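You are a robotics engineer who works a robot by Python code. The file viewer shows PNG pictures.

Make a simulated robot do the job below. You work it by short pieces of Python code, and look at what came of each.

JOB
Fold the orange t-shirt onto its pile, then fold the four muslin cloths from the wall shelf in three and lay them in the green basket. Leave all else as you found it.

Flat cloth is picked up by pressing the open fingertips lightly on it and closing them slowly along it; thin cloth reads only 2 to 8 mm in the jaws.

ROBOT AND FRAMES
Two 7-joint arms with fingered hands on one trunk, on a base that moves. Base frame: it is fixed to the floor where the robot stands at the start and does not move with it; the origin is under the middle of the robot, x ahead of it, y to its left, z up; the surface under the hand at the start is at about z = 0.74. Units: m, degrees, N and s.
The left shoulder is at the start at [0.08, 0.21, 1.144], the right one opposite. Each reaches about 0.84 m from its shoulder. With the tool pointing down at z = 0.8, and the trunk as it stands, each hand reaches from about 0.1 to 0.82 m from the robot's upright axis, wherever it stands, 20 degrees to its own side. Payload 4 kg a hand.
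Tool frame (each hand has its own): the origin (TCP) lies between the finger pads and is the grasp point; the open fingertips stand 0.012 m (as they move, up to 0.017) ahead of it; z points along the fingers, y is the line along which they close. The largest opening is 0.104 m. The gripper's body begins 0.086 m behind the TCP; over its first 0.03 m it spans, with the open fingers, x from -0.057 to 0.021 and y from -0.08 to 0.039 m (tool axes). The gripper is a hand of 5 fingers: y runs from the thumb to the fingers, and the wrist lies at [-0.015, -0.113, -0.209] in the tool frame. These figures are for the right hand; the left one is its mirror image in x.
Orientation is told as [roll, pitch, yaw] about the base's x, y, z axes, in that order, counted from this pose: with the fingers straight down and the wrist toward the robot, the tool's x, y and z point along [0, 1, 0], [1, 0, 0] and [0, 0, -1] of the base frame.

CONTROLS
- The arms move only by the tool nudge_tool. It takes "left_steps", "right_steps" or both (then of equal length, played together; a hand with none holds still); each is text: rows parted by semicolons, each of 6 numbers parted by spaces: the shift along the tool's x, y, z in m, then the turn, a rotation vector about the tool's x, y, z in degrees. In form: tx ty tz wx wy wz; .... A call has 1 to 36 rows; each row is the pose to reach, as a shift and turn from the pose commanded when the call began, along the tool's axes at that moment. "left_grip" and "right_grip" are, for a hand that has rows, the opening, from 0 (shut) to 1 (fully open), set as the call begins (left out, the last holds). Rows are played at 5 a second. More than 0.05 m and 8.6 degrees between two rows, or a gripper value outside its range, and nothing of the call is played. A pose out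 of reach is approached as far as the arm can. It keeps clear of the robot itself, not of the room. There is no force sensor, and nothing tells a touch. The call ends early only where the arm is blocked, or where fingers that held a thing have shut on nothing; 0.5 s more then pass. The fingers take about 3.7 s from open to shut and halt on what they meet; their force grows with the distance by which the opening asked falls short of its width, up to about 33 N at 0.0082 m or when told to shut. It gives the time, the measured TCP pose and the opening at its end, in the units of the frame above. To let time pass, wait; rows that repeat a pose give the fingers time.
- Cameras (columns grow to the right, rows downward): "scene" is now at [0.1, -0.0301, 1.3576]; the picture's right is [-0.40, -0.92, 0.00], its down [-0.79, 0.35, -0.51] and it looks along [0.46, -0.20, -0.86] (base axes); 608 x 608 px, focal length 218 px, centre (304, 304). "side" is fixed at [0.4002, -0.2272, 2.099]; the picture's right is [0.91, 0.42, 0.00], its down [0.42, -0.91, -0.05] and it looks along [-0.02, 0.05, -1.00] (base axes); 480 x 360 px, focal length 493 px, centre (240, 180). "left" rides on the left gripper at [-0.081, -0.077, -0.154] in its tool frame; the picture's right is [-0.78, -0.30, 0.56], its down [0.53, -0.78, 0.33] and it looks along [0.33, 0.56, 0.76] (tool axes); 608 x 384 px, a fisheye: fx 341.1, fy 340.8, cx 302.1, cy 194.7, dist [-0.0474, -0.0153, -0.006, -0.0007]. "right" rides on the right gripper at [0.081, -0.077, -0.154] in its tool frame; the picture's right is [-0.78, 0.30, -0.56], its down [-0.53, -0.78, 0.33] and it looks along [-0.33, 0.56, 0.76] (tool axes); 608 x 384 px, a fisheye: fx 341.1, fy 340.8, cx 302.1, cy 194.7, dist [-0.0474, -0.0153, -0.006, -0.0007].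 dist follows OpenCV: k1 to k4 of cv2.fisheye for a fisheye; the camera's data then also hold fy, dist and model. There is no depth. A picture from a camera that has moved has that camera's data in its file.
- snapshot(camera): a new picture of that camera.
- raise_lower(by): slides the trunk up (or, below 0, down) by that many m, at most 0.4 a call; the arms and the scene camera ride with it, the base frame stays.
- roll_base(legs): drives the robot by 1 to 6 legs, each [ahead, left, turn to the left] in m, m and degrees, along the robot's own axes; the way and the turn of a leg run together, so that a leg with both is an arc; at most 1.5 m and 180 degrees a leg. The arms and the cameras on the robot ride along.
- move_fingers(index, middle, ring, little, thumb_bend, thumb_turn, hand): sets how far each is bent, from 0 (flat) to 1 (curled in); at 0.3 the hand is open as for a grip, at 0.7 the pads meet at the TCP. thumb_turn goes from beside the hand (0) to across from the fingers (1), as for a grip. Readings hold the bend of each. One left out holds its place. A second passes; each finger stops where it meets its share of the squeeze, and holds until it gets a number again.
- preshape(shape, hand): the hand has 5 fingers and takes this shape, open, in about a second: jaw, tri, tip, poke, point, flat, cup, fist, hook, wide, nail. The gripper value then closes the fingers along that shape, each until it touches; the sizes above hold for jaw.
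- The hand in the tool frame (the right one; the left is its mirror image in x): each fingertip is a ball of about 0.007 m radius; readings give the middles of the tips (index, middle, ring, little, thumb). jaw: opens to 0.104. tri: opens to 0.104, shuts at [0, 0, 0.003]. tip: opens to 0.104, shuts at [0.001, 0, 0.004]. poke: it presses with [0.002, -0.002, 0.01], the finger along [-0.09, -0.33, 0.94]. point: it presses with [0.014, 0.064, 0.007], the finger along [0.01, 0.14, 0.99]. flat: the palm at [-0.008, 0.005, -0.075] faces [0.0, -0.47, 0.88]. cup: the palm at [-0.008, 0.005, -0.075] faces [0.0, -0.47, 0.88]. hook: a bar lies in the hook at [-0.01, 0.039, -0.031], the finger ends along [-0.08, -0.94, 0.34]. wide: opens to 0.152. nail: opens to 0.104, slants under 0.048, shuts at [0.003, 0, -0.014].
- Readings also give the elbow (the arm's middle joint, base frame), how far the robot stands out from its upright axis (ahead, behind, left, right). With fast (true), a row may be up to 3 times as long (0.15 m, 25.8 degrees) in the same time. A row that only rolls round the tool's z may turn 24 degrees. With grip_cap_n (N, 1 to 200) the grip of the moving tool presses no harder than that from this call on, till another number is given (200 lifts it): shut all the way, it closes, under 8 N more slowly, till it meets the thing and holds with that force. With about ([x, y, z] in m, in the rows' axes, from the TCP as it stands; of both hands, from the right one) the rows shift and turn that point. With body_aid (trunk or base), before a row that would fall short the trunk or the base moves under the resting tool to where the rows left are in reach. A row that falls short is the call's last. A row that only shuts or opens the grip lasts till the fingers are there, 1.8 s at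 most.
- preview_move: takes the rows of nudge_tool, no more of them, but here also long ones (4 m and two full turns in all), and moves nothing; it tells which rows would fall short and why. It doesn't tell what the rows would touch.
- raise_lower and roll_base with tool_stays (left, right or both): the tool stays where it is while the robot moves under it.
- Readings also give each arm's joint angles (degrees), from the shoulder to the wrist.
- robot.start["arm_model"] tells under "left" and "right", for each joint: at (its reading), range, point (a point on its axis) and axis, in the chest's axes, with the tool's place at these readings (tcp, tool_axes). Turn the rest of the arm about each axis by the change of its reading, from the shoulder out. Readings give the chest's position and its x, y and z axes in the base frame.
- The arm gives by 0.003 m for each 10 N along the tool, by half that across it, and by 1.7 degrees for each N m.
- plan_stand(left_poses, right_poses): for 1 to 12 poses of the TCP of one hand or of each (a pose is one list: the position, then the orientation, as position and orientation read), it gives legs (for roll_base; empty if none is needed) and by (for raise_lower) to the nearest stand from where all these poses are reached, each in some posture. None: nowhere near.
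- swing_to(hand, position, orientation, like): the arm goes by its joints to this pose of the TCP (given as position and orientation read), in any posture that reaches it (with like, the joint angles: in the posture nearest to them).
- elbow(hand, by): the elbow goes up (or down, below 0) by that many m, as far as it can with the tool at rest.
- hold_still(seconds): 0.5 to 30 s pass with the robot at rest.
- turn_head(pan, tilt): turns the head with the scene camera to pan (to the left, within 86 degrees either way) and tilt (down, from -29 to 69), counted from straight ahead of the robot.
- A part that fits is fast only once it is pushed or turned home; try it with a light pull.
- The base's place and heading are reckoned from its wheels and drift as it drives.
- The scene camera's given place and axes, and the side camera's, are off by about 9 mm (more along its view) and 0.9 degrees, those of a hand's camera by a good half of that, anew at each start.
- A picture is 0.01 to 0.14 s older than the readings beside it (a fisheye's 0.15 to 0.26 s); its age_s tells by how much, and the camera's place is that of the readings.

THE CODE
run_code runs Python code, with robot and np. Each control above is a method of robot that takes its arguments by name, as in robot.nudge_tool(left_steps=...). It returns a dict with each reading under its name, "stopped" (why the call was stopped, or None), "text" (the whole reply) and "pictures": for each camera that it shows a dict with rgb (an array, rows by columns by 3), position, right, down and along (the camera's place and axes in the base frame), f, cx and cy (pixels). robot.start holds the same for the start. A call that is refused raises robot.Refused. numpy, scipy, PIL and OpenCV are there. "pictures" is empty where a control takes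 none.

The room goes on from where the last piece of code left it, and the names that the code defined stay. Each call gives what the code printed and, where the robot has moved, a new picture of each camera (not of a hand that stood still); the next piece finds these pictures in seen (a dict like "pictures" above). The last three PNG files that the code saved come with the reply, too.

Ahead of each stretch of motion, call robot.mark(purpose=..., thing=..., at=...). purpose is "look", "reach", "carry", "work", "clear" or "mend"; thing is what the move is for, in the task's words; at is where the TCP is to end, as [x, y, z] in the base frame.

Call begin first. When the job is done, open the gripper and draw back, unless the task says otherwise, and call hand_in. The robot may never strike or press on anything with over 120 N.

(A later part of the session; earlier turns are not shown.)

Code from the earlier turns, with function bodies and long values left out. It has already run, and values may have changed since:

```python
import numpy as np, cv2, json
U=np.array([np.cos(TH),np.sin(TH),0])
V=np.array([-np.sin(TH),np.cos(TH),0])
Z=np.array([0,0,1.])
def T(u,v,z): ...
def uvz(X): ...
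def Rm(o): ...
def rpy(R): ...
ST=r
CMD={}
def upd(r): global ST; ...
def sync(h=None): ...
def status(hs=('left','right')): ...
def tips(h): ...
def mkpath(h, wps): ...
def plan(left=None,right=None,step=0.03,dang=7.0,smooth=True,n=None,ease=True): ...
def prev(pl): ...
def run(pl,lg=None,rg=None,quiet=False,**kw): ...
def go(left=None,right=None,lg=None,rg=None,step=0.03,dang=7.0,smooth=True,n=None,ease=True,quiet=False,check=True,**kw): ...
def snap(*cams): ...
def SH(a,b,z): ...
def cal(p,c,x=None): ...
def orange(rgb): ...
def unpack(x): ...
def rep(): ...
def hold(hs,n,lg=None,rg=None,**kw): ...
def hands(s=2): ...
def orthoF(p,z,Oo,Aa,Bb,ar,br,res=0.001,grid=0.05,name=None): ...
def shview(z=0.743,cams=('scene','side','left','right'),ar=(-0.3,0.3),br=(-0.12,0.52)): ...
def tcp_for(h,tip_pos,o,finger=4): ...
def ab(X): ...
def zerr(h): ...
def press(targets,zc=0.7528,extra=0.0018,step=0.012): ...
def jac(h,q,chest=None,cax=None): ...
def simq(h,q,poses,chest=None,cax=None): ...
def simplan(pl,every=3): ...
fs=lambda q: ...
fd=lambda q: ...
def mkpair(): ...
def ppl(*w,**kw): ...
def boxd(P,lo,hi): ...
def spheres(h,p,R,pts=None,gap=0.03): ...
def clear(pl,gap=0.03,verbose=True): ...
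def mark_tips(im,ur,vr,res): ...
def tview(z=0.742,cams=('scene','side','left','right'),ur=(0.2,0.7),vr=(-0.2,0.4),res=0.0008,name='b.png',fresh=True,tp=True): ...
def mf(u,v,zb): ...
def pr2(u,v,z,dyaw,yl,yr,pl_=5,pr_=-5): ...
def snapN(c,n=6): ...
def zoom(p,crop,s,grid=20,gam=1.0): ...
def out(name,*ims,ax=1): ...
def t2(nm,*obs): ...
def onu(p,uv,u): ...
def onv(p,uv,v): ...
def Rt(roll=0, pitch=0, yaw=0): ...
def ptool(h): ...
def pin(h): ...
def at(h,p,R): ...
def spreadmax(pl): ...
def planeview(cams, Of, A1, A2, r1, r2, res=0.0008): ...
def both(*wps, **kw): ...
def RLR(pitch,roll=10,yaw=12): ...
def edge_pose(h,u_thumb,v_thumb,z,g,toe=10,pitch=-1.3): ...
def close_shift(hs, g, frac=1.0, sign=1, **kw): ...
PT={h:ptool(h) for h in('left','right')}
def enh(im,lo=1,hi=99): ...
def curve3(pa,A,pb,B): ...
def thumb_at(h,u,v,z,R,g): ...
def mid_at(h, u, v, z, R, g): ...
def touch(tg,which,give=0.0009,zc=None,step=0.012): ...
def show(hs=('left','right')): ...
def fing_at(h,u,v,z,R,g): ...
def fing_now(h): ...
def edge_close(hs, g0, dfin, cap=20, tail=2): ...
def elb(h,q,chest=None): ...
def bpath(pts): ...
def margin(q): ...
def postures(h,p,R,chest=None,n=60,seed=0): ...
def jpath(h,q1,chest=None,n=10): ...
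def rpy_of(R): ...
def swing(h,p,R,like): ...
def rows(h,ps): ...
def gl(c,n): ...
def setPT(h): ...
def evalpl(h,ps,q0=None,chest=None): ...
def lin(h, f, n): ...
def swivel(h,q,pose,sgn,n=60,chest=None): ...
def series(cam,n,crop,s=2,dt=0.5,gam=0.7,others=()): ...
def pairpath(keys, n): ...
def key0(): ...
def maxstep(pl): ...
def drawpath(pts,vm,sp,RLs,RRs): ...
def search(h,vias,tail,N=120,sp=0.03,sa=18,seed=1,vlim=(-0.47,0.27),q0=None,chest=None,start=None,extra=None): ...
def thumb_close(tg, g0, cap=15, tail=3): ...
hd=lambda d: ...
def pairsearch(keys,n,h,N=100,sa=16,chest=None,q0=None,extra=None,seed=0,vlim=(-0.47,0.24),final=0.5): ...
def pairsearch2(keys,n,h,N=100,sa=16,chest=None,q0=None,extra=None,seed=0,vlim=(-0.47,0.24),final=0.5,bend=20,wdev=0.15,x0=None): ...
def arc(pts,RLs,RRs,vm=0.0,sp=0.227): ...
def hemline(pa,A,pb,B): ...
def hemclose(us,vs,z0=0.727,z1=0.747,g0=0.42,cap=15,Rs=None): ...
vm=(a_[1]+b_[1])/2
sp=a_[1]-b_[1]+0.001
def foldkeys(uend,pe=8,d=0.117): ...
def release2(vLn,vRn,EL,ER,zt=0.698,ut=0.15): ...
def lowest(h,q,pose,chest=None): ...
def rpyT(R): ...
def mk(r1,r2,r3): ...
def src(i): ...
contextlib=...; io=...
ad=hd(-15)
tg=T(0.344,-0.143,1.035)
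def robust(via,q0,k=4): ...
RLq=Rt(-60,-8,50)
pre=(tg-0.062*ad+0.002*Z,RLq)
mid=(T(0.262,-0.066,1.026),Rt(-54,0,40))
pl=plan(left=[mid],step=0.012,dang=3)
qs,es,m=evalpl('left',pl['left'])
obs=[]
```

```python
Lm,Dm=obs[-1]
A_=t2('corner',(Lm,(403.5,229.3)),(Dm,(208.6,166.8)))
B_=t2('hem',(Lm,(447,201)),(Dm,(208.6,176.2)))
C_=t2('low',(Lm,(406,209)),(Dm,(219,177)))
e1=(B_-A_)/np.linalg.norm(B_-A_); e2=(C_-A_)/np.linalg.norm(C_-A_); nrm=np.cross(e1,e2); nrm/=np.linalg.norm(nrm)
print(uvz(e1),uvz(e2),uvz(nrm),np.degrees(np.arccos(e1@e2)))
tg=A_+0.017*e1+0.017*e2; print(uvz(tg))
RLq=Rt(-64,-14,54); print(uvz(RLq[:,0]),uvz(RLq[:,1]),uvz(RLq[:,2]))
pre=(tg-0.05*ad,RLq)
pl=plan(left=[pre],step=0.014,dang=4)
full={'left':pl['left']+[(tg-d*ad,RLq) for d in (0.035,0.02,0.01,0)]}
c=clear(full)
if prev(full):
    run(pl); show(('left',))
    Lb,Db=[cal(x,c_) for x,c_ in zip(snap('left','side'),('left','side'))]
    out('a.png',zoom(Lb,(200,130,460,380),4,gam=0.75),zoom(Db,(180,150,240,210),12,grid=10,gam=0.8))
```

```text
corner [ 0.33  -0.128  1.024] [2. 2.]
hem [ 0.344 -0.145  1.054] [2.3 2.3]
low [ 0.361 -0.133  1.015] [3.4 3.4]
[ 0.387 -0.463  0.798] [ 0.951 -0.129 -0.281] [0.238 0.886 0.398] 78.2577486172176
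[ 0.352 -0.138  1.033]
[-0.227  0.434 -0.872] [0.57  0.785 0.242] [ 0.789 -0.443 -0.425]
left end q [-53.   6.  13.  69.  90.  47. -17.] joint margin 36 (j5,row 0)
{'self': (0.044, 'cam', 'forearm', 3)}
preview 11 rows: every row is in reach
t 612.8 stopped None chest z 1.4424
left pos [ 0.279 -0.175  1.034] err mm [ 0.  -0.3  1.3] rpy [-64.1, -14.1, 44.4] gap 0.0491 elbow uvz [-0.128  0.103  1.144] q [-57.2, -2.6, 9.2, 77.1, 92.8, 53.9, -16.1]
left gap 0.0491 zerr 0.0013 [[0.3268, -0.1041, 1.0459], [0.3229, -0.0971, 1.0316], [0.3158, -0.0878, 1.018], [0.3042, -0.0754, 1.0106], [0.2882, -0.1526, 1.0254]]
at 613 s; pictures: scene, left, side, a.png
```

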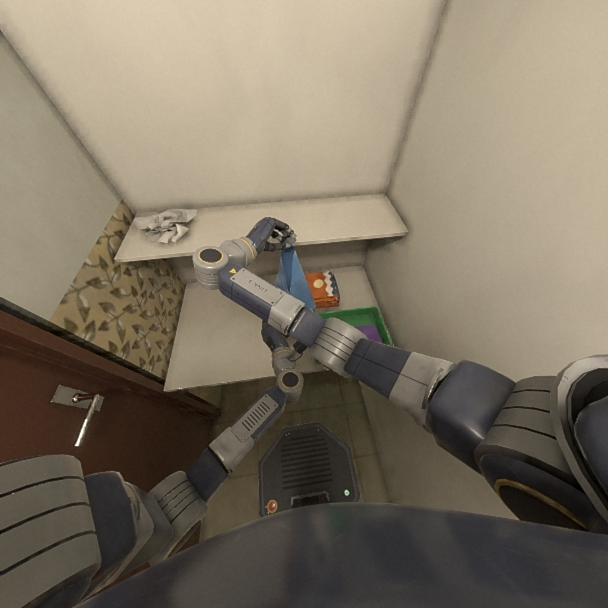

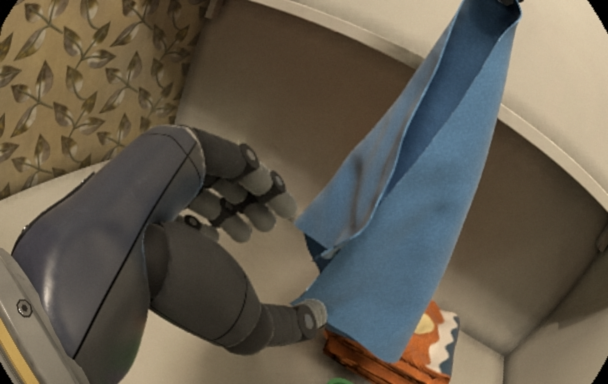

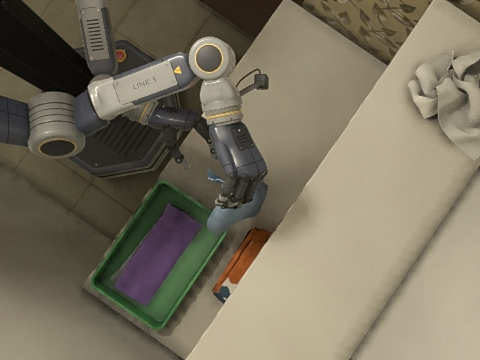

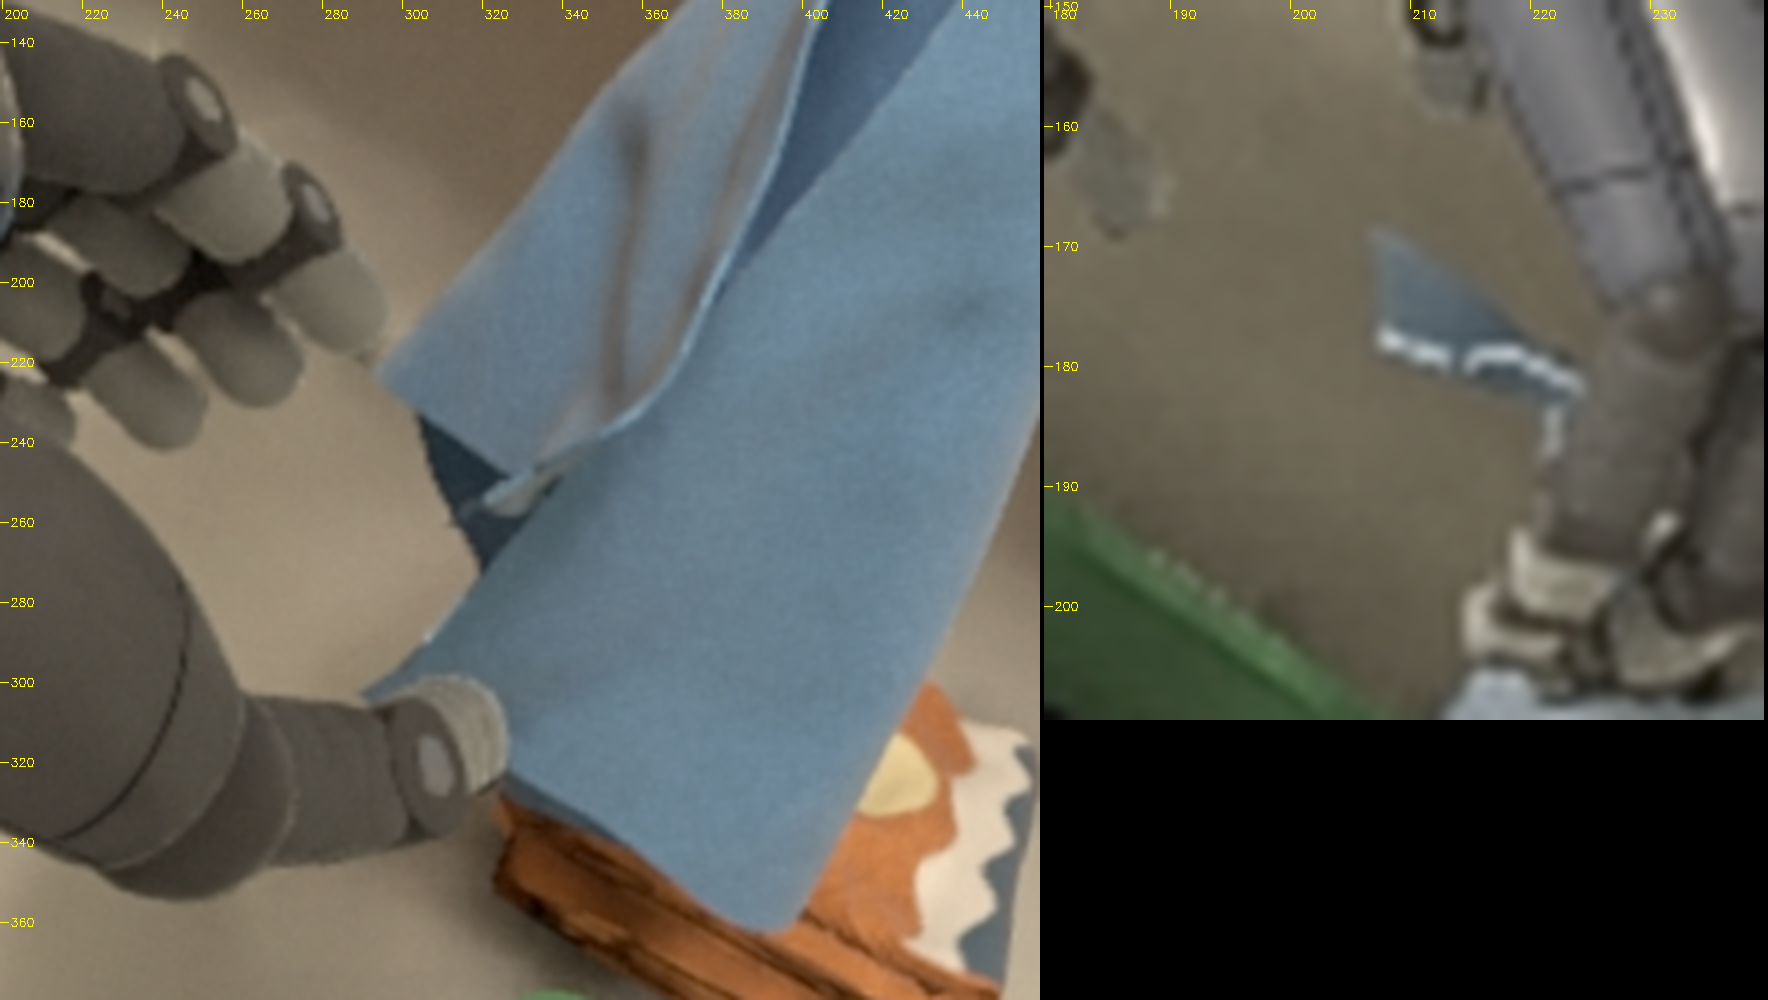

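```python
A2=t2('corner LL',(Lm,(403.5,229.3)),(Lb,(314,259)))
A3=t2('corner LD',(Lb,(314,259)),(Db,(207,168.5)))
B2=t2('hem LD',(Lb,(361,231)),(Db,(207.5,177.8)))
B3=t2('hem LL',(Lm,(447,201)),(Lb,(361,231)))
print(uvz(tg))
p,R=CMD['left']
for X in (A2,A3,B2,B3): print((R.T@(X-tg)).round(4))
```

```text
corner LL [ 0.339 -0.13   1.018] [1.1 1.1]
corner LD [ 0.328 -0.133  1.028] [1.9 1.9]
hem LD [ 0.343 -0.149  1.054] [2.6 2.6]
hem LL [ 0.351 -0.146  1.049] [0.3 0.3]
[ 0.352 -0.138  1.033]
[ 0.02  -0.005 -0.008]
[ 0.013 -0.011 -0.019]
[-0.02  -0.009 -0.011]
[-0.017 -0.003 -0.004]
at 613 s; pictures: none, as the robot has not moved
```

```python
tg2=tg+R@np.array([0.0,-0.003,0.003])
p0=CMD['left'][0]
pl={'left':[(p0+(tg2-p0)*f,RLq) for f in (0.22,0.5,0.76,0.93,1)]}
run(pl,quiet=True)
Lc=cal(snap('left')[0],'left')
run({'left':[(tg2,RLq)]*10},lg=0,grip_cap_n=15); show(('left',))
Ld=cal(snap('left')[0],'left')
out('a.png',zoom(Lc,(220,170,400,350),5,gam=0.75),zoom(Ld,(220,170,400,350),5,gam=0.75))
```

```text
t 618.5 stopped None chest z 1.4424
left pos [ 0.324 -0.2    1.032] err mm [-0.6 -0.2  0.9] rpy [-64.0, -14.1, 44.4] gap 0.0 elbow uvz [-0.102  0.064  1.142] q [-53.2, 6.3, 12.0, 68.3, 89.5, 47.9, -16.2]
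left gap 0.0 zerr 0.0009 [[0.3576, -0.1429, 1.0347], [0.3536, -0.1398, 1.0204], [0.3465, -0.1295, 1.008], [0.3346, -0.1173, 0.9997], [0.3506, -0.1495, 1.0281]]
at 619 s; pictures: scene, left, side, a.png
```

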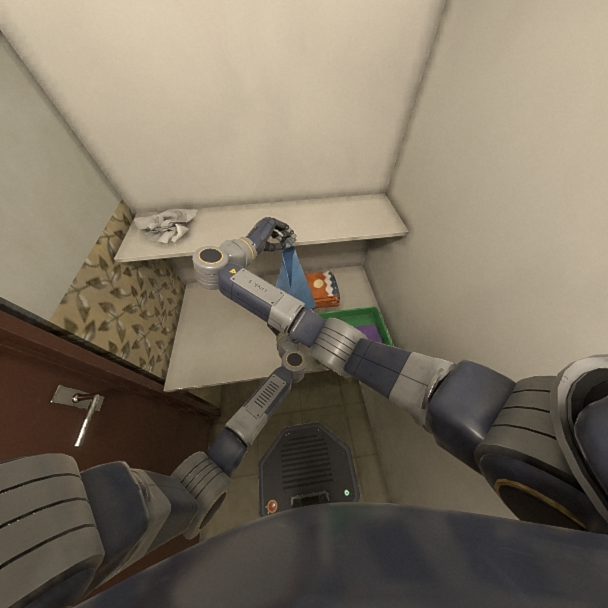

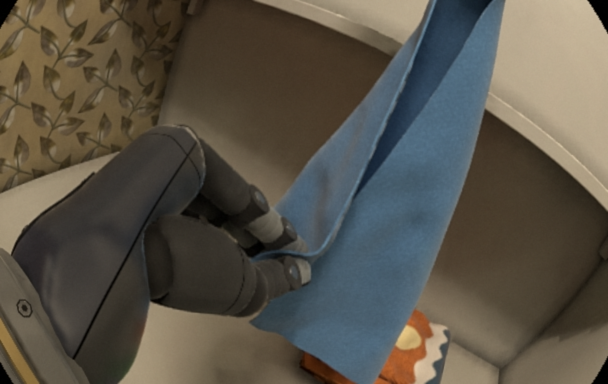

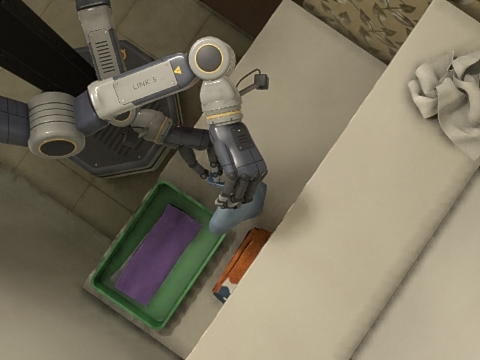

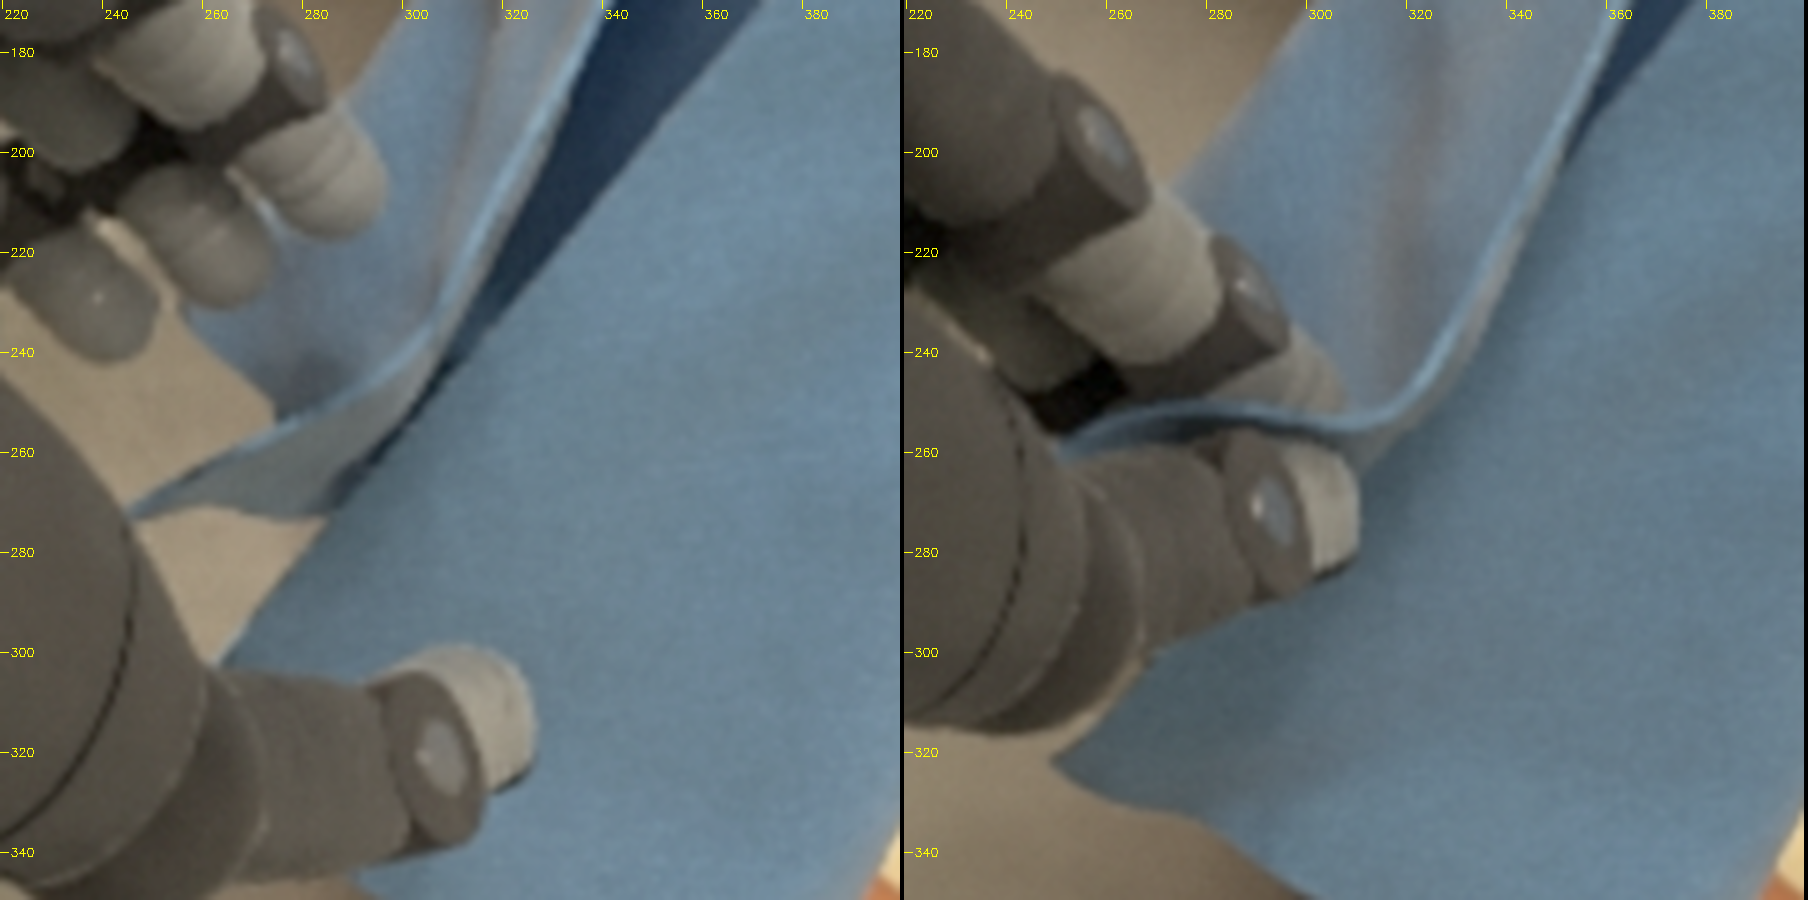

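```python
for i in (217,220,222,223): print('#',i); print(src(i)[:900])
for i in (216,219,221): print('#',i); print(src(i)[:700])
setPT('left'); setPT('right'); k0=key0(); print(uvz(k0[1]),k0[3],PT)
```

```text
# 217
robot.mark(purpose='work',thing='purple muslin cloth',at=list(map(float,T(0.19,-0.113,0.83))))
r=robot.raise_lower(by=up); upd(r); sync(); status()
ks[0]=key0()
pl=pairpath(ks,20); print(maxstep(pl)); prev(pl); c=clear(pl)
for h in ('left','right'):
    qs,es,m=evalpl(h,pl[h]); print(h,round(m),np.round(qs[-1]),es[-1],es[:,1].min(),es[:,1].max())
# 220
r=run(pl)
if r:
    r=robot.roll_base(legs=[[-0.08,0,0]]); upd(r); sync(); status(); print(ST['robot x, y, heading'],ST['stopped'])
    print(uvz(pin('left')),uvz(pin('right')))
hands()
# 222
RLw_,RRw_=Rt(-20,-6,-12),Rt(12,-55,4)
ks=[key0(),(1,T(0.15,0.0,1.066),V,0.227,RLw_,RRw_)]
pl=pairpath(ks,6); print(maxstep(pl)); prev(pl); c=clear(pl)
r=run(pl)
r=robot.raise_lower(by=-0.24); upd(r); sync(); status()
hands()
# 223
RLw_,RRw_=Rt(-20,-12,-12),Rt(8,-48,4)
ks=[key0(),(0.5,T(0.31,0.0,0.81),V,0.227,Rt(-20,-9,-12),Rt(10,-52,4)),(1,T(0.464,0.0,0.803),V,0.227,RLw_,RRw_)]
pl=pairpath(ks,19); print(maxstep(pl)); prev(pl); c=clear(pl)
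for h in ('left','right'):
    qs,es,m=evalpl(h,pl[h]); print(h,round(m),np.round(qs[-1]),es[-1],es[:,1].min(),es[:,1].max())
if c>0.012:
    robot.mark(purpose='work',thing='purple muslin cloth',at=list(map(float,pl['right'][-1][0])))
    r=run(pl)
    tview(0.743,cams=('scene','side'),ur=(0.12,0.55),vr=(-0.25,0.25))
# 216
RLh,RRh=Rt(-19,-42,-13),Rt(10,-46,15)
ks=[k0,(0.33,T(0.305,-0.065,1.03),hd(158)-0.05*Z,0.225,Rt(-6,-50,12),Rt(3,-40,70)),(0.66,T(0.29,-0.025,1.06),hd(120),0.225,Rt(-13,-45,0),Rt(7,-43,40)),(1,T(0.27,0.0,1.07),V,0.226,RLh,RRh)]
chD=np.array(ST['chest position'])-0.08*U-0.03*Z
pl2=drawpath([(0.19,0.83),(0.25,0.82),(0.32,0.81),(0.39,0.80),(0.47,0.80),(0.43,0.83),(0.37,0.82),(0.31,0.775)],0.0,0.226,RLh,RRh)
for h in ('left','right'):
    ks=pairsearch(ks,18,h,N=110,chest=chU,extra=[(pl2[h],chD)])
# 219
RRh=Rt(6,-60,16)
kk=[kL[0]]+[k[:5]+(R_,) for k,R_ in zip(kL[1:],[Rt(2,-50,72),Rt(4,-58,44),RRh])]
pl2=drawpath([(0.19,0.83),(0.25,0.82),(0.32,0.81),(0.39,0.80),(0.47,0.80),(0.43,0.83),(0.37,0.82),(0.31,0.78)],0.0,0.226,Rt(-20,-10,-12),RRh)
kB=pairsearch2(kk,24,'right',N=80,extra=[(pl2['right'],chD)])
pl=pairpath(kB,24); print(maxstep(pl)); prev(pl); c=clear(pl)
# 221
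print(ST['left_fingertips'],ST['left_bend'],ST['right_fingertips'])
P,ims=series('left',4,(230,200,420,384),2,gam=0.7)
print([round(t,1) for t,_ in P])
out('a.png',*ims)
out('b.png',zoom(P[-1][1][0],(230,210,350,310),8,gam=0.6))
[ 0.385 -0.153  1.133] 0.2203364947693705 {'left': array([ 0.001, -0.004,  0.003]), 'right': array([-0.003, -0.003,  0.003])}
at 619 s; pictures: none, as the robot has not moved
```

```python
RLw_,RRw_=Rt(-14,-22,-12),Rt(4,-40,6)
ks=[k0,(0.38,T(0.35,-0.10,1.13),0.70*V-0.69*Z-0.15*U,0.221,Rt(-44,-16,24),Rt(-24,-36,-3)),(0.68,T(0.29,-0.035,1.115),V-0.1*Z,0.224,Rt(-22,-20,-4),Rt(-4,-40,4)),(1,T(0.15,0.0,1.07),V,0.226,RLw_,RRw_)]
chD=np.array(ST['chest position'])-0.245*Z
plD=drawpath([(0.15,0.825),(0.2,0.82),(0.25,0.815),(0.31,0.81),(0.39,0.805),(0.464,0.803)],0.0,0.227,RLw_,RRw_)
plF=drawpath([(0.44,0.819),(0.402,0.829),(0.362,0.82),(0.333,0.799),(0.313,0.775)],0,0.227,Rt(-12,-30,-20),Rt(6,-38,9))
pl=pairpath(ks,24); print(maxstep(pl)); prev(pl); clear(pl)
for h in pl:
    qs,es,m=evalpl(h,pl[h]); q2,e2,m2=evalpl(h,plD[h]+plF[h],qs[-1],chD)
    print(h,round(m),np.round(qs[-1]),es[-1].round(2),es[:,1].min().round(2),es[:,1].max().round(2),'minbend',np.abs(np.array(qs)[:,5]).min().round(),'|',round(m2),np.round(q2[5]),np.round(q2[-1]),e2[:,1].min().round(2),e2[:,1].max().round(2),np.abs(np.array(q2)[:,5]).min().round())
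```

```text
[(np.float64(0.023), np.float64(5.5)), (np.float64(0.023), np.float64(4.6))]
preview 24 rows: every row is in reach
left end q [ -65.  -73.   37.  117.  232.   -3. -173.] joint margin -69 (j5,row 20)
right end q [-24. -25. -33. 104. -93. -47.  91.] joint margin 19 (j6,row 0)
{'Lwall': (-0.003, 'left', 'elbow', 21), 'self': (0.006, 'cam', 'cam', 10)}
left -69 [ -65.  -73.   37.  117.  232.   -3. -173.] [-0.24  0.34  1.37] 0.07 0.34 minbend 0.0 | -99 [-157.  -81.   39.   50.  253.  -19. -127.] [-127.  -72.   43.   77.  254.  -26. -167.] 0.26 0.35 6.0
right 19 [-24. -25. -33. 104. -93. -47.  91.] [-0.23 -0.41  1.18] -0.41 -0.23 minbend 44.0 | 35 [-10.  15. -10.  69. -65. -21.  74.] [ -8. -10. -17.  89. -78. -22.  85.] -0.43 -0.31 19.0
at 619 s; pictures: scene, side
```

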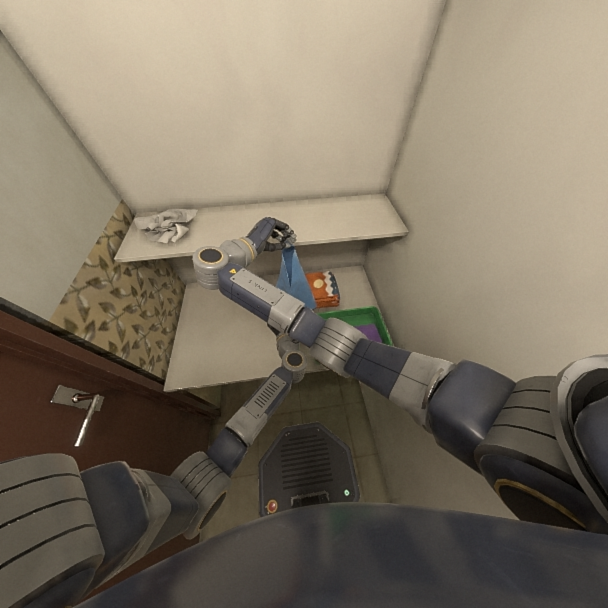

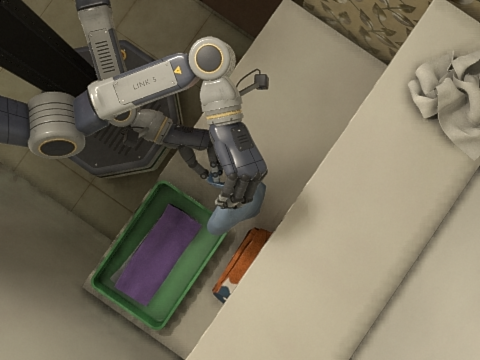

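```python
def trial(L1,L2,L3,R1=(-24,-36,-3),R2=(-4,-40,4),R3=(4,-40,6),n=24,verbose=True):
    ks=[k0,(0.38,T(0.35,-0.10,1.13),0.70*V-0.69*Z-0.15*U,0.221,Rt(*L1),Rt(*R1)),(0.68,T(0.29,-0.035,1.115),V-0.1*Z,0.224,Rt(*L2),Rt(*R2)),(1,T(0.15,0.0,1.07),V,0.226,Rt(*L3),Rt(*R3))]
    pl=pairpath(ks,n)
    plD=drawpath([(0.15,0.825),(0.2,0.82),(0.25,0.815),(0.31,0.81),(0.39,0.805),(0.464,0.803)],0.0,0.227,Rt(*L3),Rt(*R3))
    h='left'
    qs,es,m=evalpl(h,pl[h]); q2,e2,m2=evalpl(h,plD[h]+plF[h],qs[-1],chD)
    if verbose: print(L1,L2,L3,round(m),np.round(qs[-1]),es[:,1].max().round(2),'mb',np.abs(np.array(qs)[:,5]).min().round(),'|',round(m2),np.round(q2[5]),np.round(q2[-1]),e2[:,1].max().round(2),np.abs(np.array(q2)[:,5]).min().round())
    return ks,pl
for L1 in ((-44,-35,24),(-35,-40,20),(-30,-30,25),(-25,-45,10)):
    for L2,L3 in (((-18,-50,0),(-10,-50,-12)),((-10,-48,0),(-8,-45,-6)),((-15,-58,-6),(-12,-55,-12))):
        trial(L1,L2,L3)
```

```text
(-44, -35, 24) (-18, -50, 0) (-10, -50, -12) 2 [-59. -64.  23. 101.  38.  45.   1.] 0.31 mb 9.0 | -36 [-143.  -49.   82.   45.   42.   32.   24.] [-118.  -62.   56.   77.   39.   15.   33.] 0.35 13.0
(-44, -35, 24) (-10, -48, 0) (-8, -45, -6) 4 [-50. -62.  21. 108.  44.  34.  -9.] 0.28 mb 4.0 | -38 [-140.  -43.   94.   55.   48.   15.    5.] [-120.  -64.   53.   77.   49.   17.   26.] 0.35 11.0
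(-44, -35, 24) (-15, -58, -6) (-12, -55, -12) 5 [-59. -61.  23.  95.  34.  52.   5.] 0.31 mb 10.0 | -39 [-146.  -47.   84.   38.   38.   41.   28.] [-118.  -61.   57.   77.   34.   15.   37.] 0.35 13.0
(-35, -40, 20) (-18, -50, 0) (-10, -50, -12) 1 [-61. -65.  22. 101.  42.  46.  -2.] 0.32 mb 10.0 | -37 [-143.  -51.   78.   45.   47.   33.   22.] [-119.  -63.   54.   77.   44.   16.   29.] 0.35 14.0
(-35, -40, 20) (-10, -48, 0) (-8, -45, -6) 2 [-55. -64.  20. 108.  53.  37. -15.] 0.3 mb 5.0 | -40 [-140.  -45.   89.   55.   57.   17.    0.] [-123.  -67.   49.   77.   61.   20.   19.] 0.35 13.0
(-35, -40, 20) (-15, -58, -6) (-12, -55, -12) 4 [-61. -62.  22.  95.  36.  53.   4.] 0.31 mb 12.0 | -39 [-146.  -48.   82.   38.   41.   41.   27.] [-118.  -62.   56.   77.   37.   15.   34.] 0.35 13.0
(-30, -30, 25) (-18, -50, 0) (-10, -50, -12) 21 [ -14.  -45.   31.  101.  140.  -45. -121.] 0.16 mb 3.0 | 28 [ -22.   42.   80.   45.   55.  -61. -112.] [-40.  22.  79.  77.  48. -74. -80.] 0.15 36.0
(-30, -30, 25) (-10, -48, 0) (-8, -45, -6) 20 [  -4.  -46.   24.  108.  132.  -35. -117.] 0.16 mb 3.0 | 26 [ -29.   34.   66.   55.   65.  -44. -101.] [-28.  13.  57.  77.  57. -67. -74.] 0.14 22.0
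(-30, -30, 25) (-15, -58, -6) (-12, -55, -12) 36 [  22.  -30.   24.   95.  113.  -72. -107.] 0.14 mb 3.0 | 36 [   6.   29.    5.   38.  114.  -47. -117.] [ 35.   9. -22.  77.  69. -56. -68.] 0.17 46.0
(-25, -45, 10) (-18, -50, 0) (-10, -50, -12) 2 [-60. -64.  22. 101.  40.  45.   0.] 0.31 mb 11.0 | -37 [-143.  -50.   80.   45.   44.   32.   23.] [-119.  -62.   55.   77.   41.   16.   32.] 0.35 14.0
(-25, -45, 10) (-10, -48, 0) (-8, -45, -6) 3 [-51. -63.  21. 108.  47.  35. -12.] 0.29 mb 5.0 | -38 [-140.  -44.   92.   55.   51.   16.    3.] [-121.  -65.   52.   77.   54.   18.   23.] 0.35 11.0
(-25, -45, 10) (-15, -58, -6) (-12, -55, -12) 4 [-61. -62.  22.  95.  35.  53.   4.] 0.31 mb 12.0 | -39 [-146.  -48.   83.   38.   40.   41.   27.] [-118.  -61.   56.   77.   36.   15.   35.] 0.35 13.0
at 619 s; pictures: none, as the robot has not moved
```

```python
cands=[]
for L1,L2,L3 in (((-30,-30,25),(-15,-58,-6),(-12,-55,-12)),((-35,-10,25),(-20,-20,0),(-14,-25,-12)),((-50,-20,10),(-30,-30,-15),(-16,-30,-18))):
    ks,pl=trial(L1,L2,L3,n=20)
    plD=drawpath([(0.15,0.825),(0.25,0.815),(0.35,0.808),(0.464,0.803)],0.0,0.227,Rt(*L3),RRw_)
    kk=pairsearch2(ks,20,'left',N=160,sa=12,extra=[(plD['left']+plF['left'],chD)],vlim=(0.0,0.24),final=0.3,bend=15,wdev=0.1,seed=1)
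    print([rpyT(k[4]).tolist() for k in kk]); cands.append(kk)
```

```text
(-30, -30, 25) (-15, -58, -6) (-12, -55, -12) 36 [  29.  -29.   22.   95.  110.  -75. -106.] 0.13 mb 3.0 | 36 [  10.   29.   -3.   38.  120.  -46. -119.] [ 45.  10. -34.  77.  71. -54. -67.] 0.19 43.0
left 18.0 margin 34 minbend 14 [[5.0, 1.0, 14.0], [2.0, 7.0, 4.0], [2.0, -3.0, -2.0]] [   7.  -32.   30.   94.  122.  -69. -114.] [ 14.   9.   4.  77.  66. -59. -70.] ev 0.048 0.156
[[-64.0, -14.0, 54.0], [-23.8, -30.9, 35.6], [-13.9, -50.5, -2.4], [-6.5, -56.8, -18.9]]
(-35, -10, 25) (-20, -20, 0) (-14, -25, -12) -100 [ -20.  -41.   41.  116.  264.   44. -237.] 0.14 mb 31.0 | -90 [ -18.   44.   59.   51.  207.   57. -250.] [ -36.   18.   71.   77.  232.   71. -258.] 0.14 47.0
left -86.6 margin -85 minbend 38 [[5.0, 13.0, 0.0], [2.0, 7.0, -7.0], [1.0, 9.0, 1.0]] [  -4.  -28.   38.  118.  245.   65. -225.] [ -13.   10.   36.   77.  241.   63. -252.] ev 0.055 0.085
[[-64.0, -14.0, 54.0], [-26.4, 1.5, 24.8], [-19.3, -12.3, -7.6], [-16.5, -16.4, -10.4]]
(-50, -20, 10) (-30, -30, -15) (-16, -30, -18) -15 [ -58.  -67.   40.  109.  163.  -20. -113.] 0.36 mb 1.0 | -39 [-146.  -61.   80.   42.  173.  -25.  -94.] [-112.  -53.   65.   77.  163.  -13. -103.] 0.35 11.0
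left 7.6 margin 26 minbend 9 [[-7.0, 9.0, -3.0], [7.0, 13.0, -4.0], [6.0, -11.0, 3.0]] [ 29. -28.  21. 110.  85. -72. -89.] [ 13.   9.   4.  77.  66. -59. -70.] ev -0.005 0.137
[[-64.0, -14.0, 54.0], [-57.1, -10.5, 9.2], [-29.7, -14.9, -19.6], [-2.4, -36.7, -22.8]]
at 619 s; pictures: none, as the robot has not moved
```

```python
EL,ER=Rt(0,-56,-12),Rt(0,-56,12)
def pipeline(q0,start,RLd,RRd,ch,verbose=True):
    global vm,sp
    sv=dict(CMD); CMD.update(start); q=dict(q0); res={h:[] for h in q}
    def step(nm,pl,c_):
        for h in pl:
            qs,es,m=evalpl(h,pl[h],q[h],c_); q[h]=qs[-1]; CMD[h]=pl[h][-1]
            res[h].append((nm,round(m),np.round(qs[-1]).astype(int).tolist(),float(es[:,1].min().round(2)),float(es[:,1].max().round(2)),int(np.abs(np.array(qs)[:,5]).min())))
    try:
        step('draw',pairpath([key0(),(0.5,T(0.31,0,0.81),V,0.227,RLd,RRd),(1,T(0.464,0,0.803),V,0.227,RLd,RRd)],16),ch)
        step('fold1',pairpath(arc([(0.44,0.819),(0.402,0.829),(0.362,0.82),(0.333,0.799),(0.313,0.775)],Rt(-12,-30,-20),Rt(6,-38,9)),14),ch)
        step('back',plan(left=[thumb_at('left',0.19,0.12,0.785,Rt(-4,-47,-15),0.42),thumb_at('left',0.155,0.116,0.745,EL,0.42),thumb_at('left',0.16,0.114,0.704,EL,0.42),thumb_at('left',0.197,0.114,0.747,EL,0)],
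            right=[thumb_at('right',0.19,-0.113,0.785,Rt(2,-50,11),0.42),thumb_at('right',0.155,-0.111,0.745,ER,0.42),thumb_at('right',0.16,-0.109,0.704,ER,0.42),thumb_at('right',0.194,-0.109,0.747,ER,0)],step=0.022),ch)
        vm,sp=0.003,0.225
        step('fold2',pairpath(foldkeys(0.25),30),ch)
        step('rel2',release2(0.0955,-0.0895,Rt(0,-58,-12),Rt(0,-58,12)),ch)
    finally: CMD.update(sv)
    if verbose:
        for h in res:
            print(h)
            for r_ in res[h]: print('  ',r_)
    return q,res
kk=cands[0]
pl=pairpath(kk,24); print(maxstep(pl)); prev(pl); clear(pl)
q0={h:evalpl(h,pl[h])[0][-1] for h in pl}
start={h:(pl[h][-1][0]-0.245*Z,pl[h][-1][1]) for h in pl}
_=pipeline(q0,start,Rt(-10,-42,-18),Rt(4,-40,6),chD)
```

```text
[(np.float64(0.023), np.float64(7.1)), (np.float64(0.023), np.float64(4.6))]
preview 24 rows: every row is in reach
left end q [   2.  -34.   32.   94.  126.  -66. -116.] joint margin 32 (j2,row 23)
right end q [-24. -25. -33. 104. -93. -47.  91.] joint margin 19 (j6,row 0)
{'self': (0.013, 'cam', 'cam', 12)}
left
   ('draw', 40, [-8, 35, 37, 45, 67, -53, -93], 0.07, 0.09, 53)
   ('fold1', 47, [-13, 10, 36, 77, 61, -63, -72], 0.07, 0.08, 53)
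   ('back', 31, [3, -21, 13, 77, 131, -52, -137], 0.05, 0.09, 42)
   ('fold2', -12, [-119, -34, 97, 92, 38, -67, 9], 0.04, 0.25, 8)
   ('rel2', -21, [-63, -34, 22, 70, 28, 56, -6], 0.2, 0.26, 6)
right
   ('draw', 37, [-9, 15, -11, 69, -65, -21, 75], -0.42, -0.31, 20)
   ('fold1', 55, [-10, -10, -16, 89, -78, -22, 85], -0.35, -0.31, 21)
   ('back', 37, [-26, -20, -22, 76, -127, -58, 132], -0.41, -0.36, 23)
   ('fold2', 28, [22, 18, -63, 96, -5, -85, 49], -0.43, -0.32, 45)
   ('rel2', 25, [-5, -19, -41, 63, -136, -66, 139], -0.38, -0.28, 20)
at 619 s; pictures: scene, side
```

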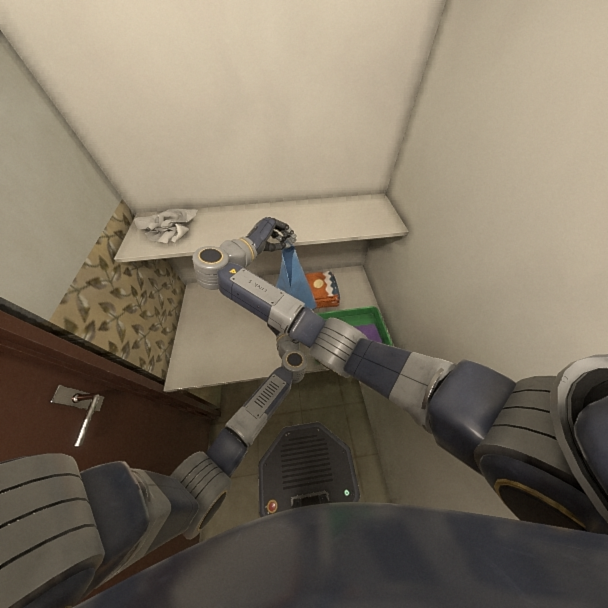

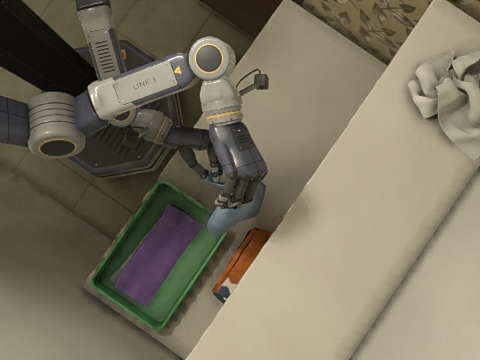

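```python
def clearq(pl,**kw):
    b=io.StringIO()
    with contextlib.redirect_stdout(b): c=clear(pl,**kw)
    return c,b.getvalue().split('\n')[-2]
for R1,R2,R3 in (((-24,-36,-3),(-4,-40,4),(4,-40,6)),((-14,-36,6),(2,-40,12),(4,-42,10)),((-14,-28,4),(4,-32,12),(6,-38,12)),((-30,-45,0),(0,-48,14),(4,-45,10)),((-10,-25,10),(6,-36,16),(6,-40,12))):
    k2=[kk[0]]+[k[:5]+(Rt(*r_),) for k,r_ in zip(kk[1:],(R1,R2,R3))]
    pl=pairpath(k2,24); qs,es,m=evalpl('right',pl['right'])
    q2,e2,m2=evalpl('right',drawpath([(0.15,0.825),(0.2,0.82),(0.25,0.815),(0.31,0.81),(0.39,0.805),(0.464,0.803)],0.0,0.227,RLw_,Rt(*R3))['right']+plF['right'],qs[-1],chD)
    print(R1,R2,R3,clearq(pl),round(m),np.round(qs[-1]),es[:,1].min().round(3),'|',round(m2),e2[:,1].min().round(3),np.abs(np.array(q2)[:,5]).min().round())
```

```text
(-24, -36, -3) (-4, -40, 4) (4, -40, 6) (0.05, "{'self': (0.013, 'cam', 'cam', 12)}") 19 [-24. -25. -33. 104. -93. -47.  91.] -0.411 | 35 -0.426 19.0
(-14, -36, 6) (2, -40, 12) (4, -42, 10) (0.05, "{'self': (0.037, 'cam', 'cam', 11)}") 19 [ -12.  -32.  -35.  105. -107.  -32.   98.] -0.388 | 29 -0.409 17.0
(-14, -28, 4) (4, -32, 12) (6, -38, 12) (0.05, '{}') 19 [ -5. -35. -34. 108. -97. -21.  87.] -0.373 | 26 -0.397 13.0
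(-30, -45, 0) (0, -48, 14) (4, -45, 10) (0.05, "{'self': (-0.008, 'cam', 'cam', 11)}") 19 [ -13.  -32.  -34.  102. -115.  -34.  107.] -0.391 | 29 -0.41 16.0
(-10, -25, 10) (6, -36, 16) (6, -40, 12) (0.05, '{}') 11 [ 31. -55. -36. 107. -65.  17.  33.] -0.362 | 5 -0.349 1.0
at 619 s; pictures: none, as the robot has not moved
```

```python
k2=[kk[0]]+[k[:5]+(Rt(*r_),) for k,r_ in zip(kk[1:],((-15,-34,4),(2,-38,11),(4,-42,8)))]
pl=pairpath(k2,25); c=clear(pl)
if prev(pl) and c>0.02:
    robot.mark(purpose='work',thing='blue muslin cloth',at=[round(float(x),3) for x in pl['right'][-1][0]])
    ok=run({h:pl[h][:14] for h in pl})
    rest={h:pl[h][14:] for h in pl}
    good=ok
    for h in pl:
        qs,es,m=evalpl(h,rest[h]); print(h,round(m),np.round(qs[-1]),es[:,1].min().round(3),es[:,1].max().round(3)); good&=(m>10 and es[:,1].max()<0.28 and es[:,1].min()>-0.47)
    if good: run(rest)
    hands()
```

```text
left end q [   7.  -32.   30.   94.  122.  -69. -114.] joint margin 34 (j2,row 24)
right end q [ -15.  -30.  -36.  104. -103.  -38.   97.] joint margin 19 (j6,row 0)
{'self': (0.041, 'cam', 'cam', 12)}
preview 25 rows: every row is in reach
t 623.0 stopped None chest z 1.4429
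left pos [ 0.316 -0.004  1.098] err mm [-0.8  0.3  1.8] rpy [-17.2, -43.9, 1.4] gap 0.0 elbow uvz [-0.206  0.162  1.172] q [-44.8, -22.4, 31.1, 103.4, 109.6, 12.1, -84.4]
right pos [ 0.286 -0.212  1.158] err mm [-2.9  1.   0.5] rpy [-2.6, -36.8, 0.2] gap 0.0 elbow uvz [-0.129 -0.355  1.143] q [-11.3, -0.6, -22.0, 109.3, -37.2, -42.8, 34.3]
left 35 [  12.  -31.   29.   93.  118.  -71. -113.] 0.034 0.07
right 36 [ -15.  -30.  -36.  104. -103.  -38.   97.] -0.395 -0.357
t 626.7 stopped None chest z 1.4429
left pos [0.166 0.086 1.075] err mm [-0.2  0.6  0.7] rpy [-6.6, -56.6, -28.5] gap 0.0 elbow uvz [-0.299  0.083  1.211] q [-4.6, -36.3, 33.0, 93.6, 131.1, -62.3, -118.9]
right pos [ 0.127 -0.134  1.073] err mm [-2.4 -0.  -1. ] rpy [3.7, -42.1, -1.2] gap 0.0 elbow uvz [-0.266 -0.396  1.192] q [-15.3, -30.1, -35.4, 103.5, -104.0, -37.8, 97.3]
at 627 s; pictures: scene, right, left, side, a.png
```

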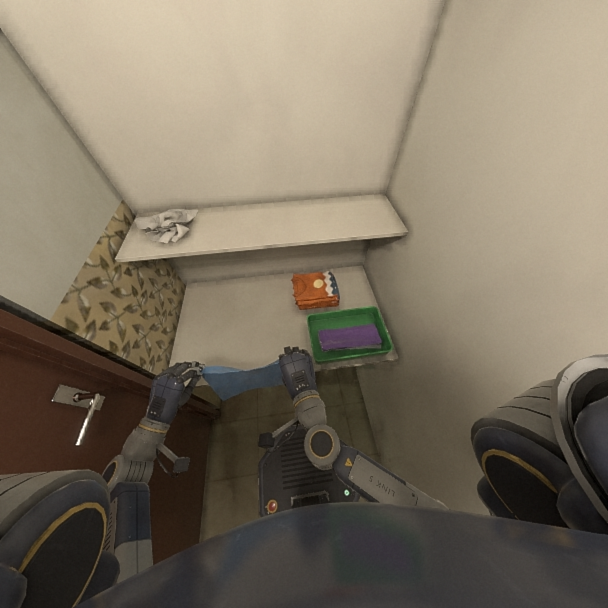

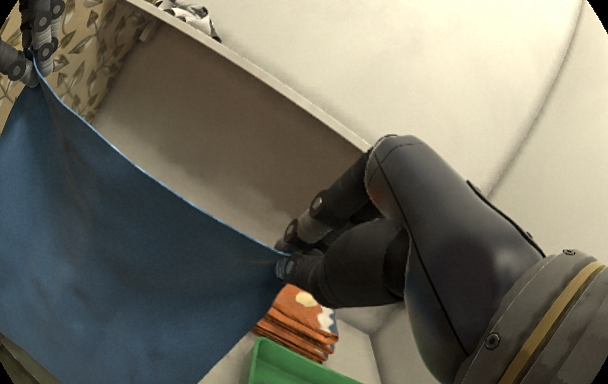

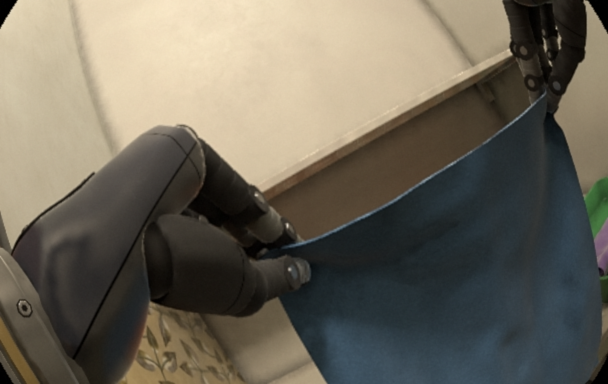

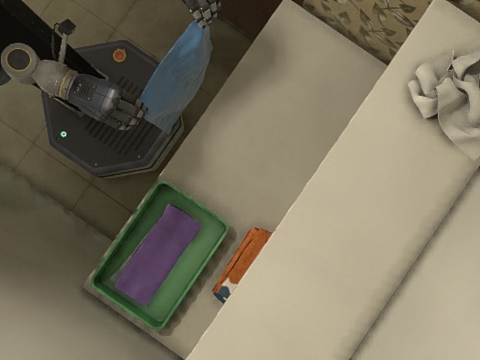

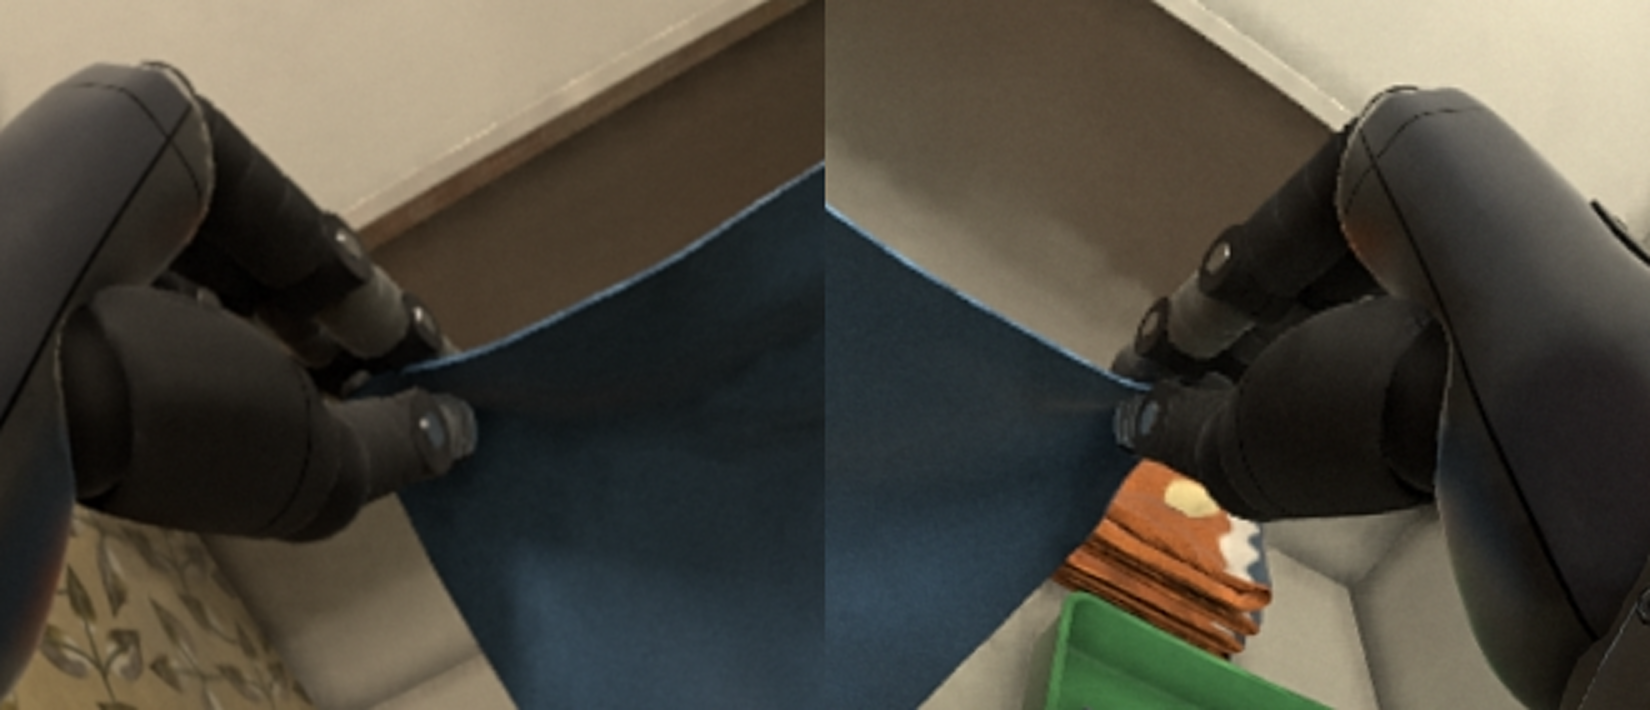

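```python
r=robot.raise_lower(by=-0.245); upd(r); sync(); status()
RLd,RRd=Rt(-12,-40,-18),Rt(5,-42,7)
ks=[key0(),(0.5,T(0.30,0.0,0.812),V,0.227,Rt(-9,-47,-18),Rt(4,-42,8)),(1,T(0.452,0.0,0.803),V,0.227,RLd,RRd)]
pl=pairpath(ks,19); print(maxstep(pl)); c=clear(pl); good=True
for h in ('left','right'):
    qs,es,m=evalpl(h,pl[h]); print(h,round(m),np.round(qs[-1]),es[:,1].min().round(3),es[:,1].max().round(3)); good&=(es[:,1].max()<0.28 and es[:,1].min()>-0.47)
if prev(pl) and c>0.012 and good:
    run(pl)
    tview(0.743,cams=('scene','side'),ur=(0.12,0.55),vr=(-0.25,0.25),res=0.0006)
```

```text
t 632.3 stopped None chest z 1.1982
left pos [0.166 0.086 0.831] err mm [0. 0. 0.] rpy [-6.7, -56.6, -28.5] gap 0.0 elbow uvz [-0.298  0.082  0.966] q [-4.4, -36.1, 32.9, 93.7, 130.8, -62.4, -118.6]
right pos [ 0.127 -0.134  0.83 ] err mm [0. 0. 0.] rpy [3.7, -42.1, -1.3] gap 0.0 elbow uvz [-0.267 -0.396  0.948] q [-14.6, -30.4, -35.7, 103.7, -104.4, -37.4, 97.3]
[(np.float64(0.019), np.float64(1.2)), (np.float64(0.019), np.float64(0.1))]
left end q [ -8.  33.  59.  56.  54. -65. -90.] joint margin 31 (j2,row 0)
right end q [ -5.  23. -35.  61. -72. -23.  93.] joint margin 37 (j2,row 0)
{'pile': (0.048, 'right', 'hand', 18), 'basket': (0.049, 'right', 'wrist', 18)}
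left 31 [ -8.  33.  59.  56.  54. -65. -90.] 0.03 0.108
right 37 [ -5.  23. -35.  61. -72. -23.  93.] -0.389 -0.346
preview 19 rows: every row is in reach
t 637.1 stopped None chest z 1.1981
left pos [0.465 0.035 0.809] err mm [0.4 0.3 0.9] rpy [-11.9, -40.4, -27.9] gap 0.0 elbow uvz [0.038 0.041 0.937] q [-7.1, 31.7, 57.1, 57.5, 55.8, -65.3, -89.3]
right pos [ 0.427 -0.185  0.806] err mm [ 0.4 -0.  -1.2] rpy [5.1, -42.0, -2.6] gap 0.0 elbow uvz [-0.012 -0.343  0.914] q [-6.4, 22.0, -31.7, 61.7, -72.6, -22.5, 92.0]
at 638 s; pictures: scene, right, left, side, b.png
```

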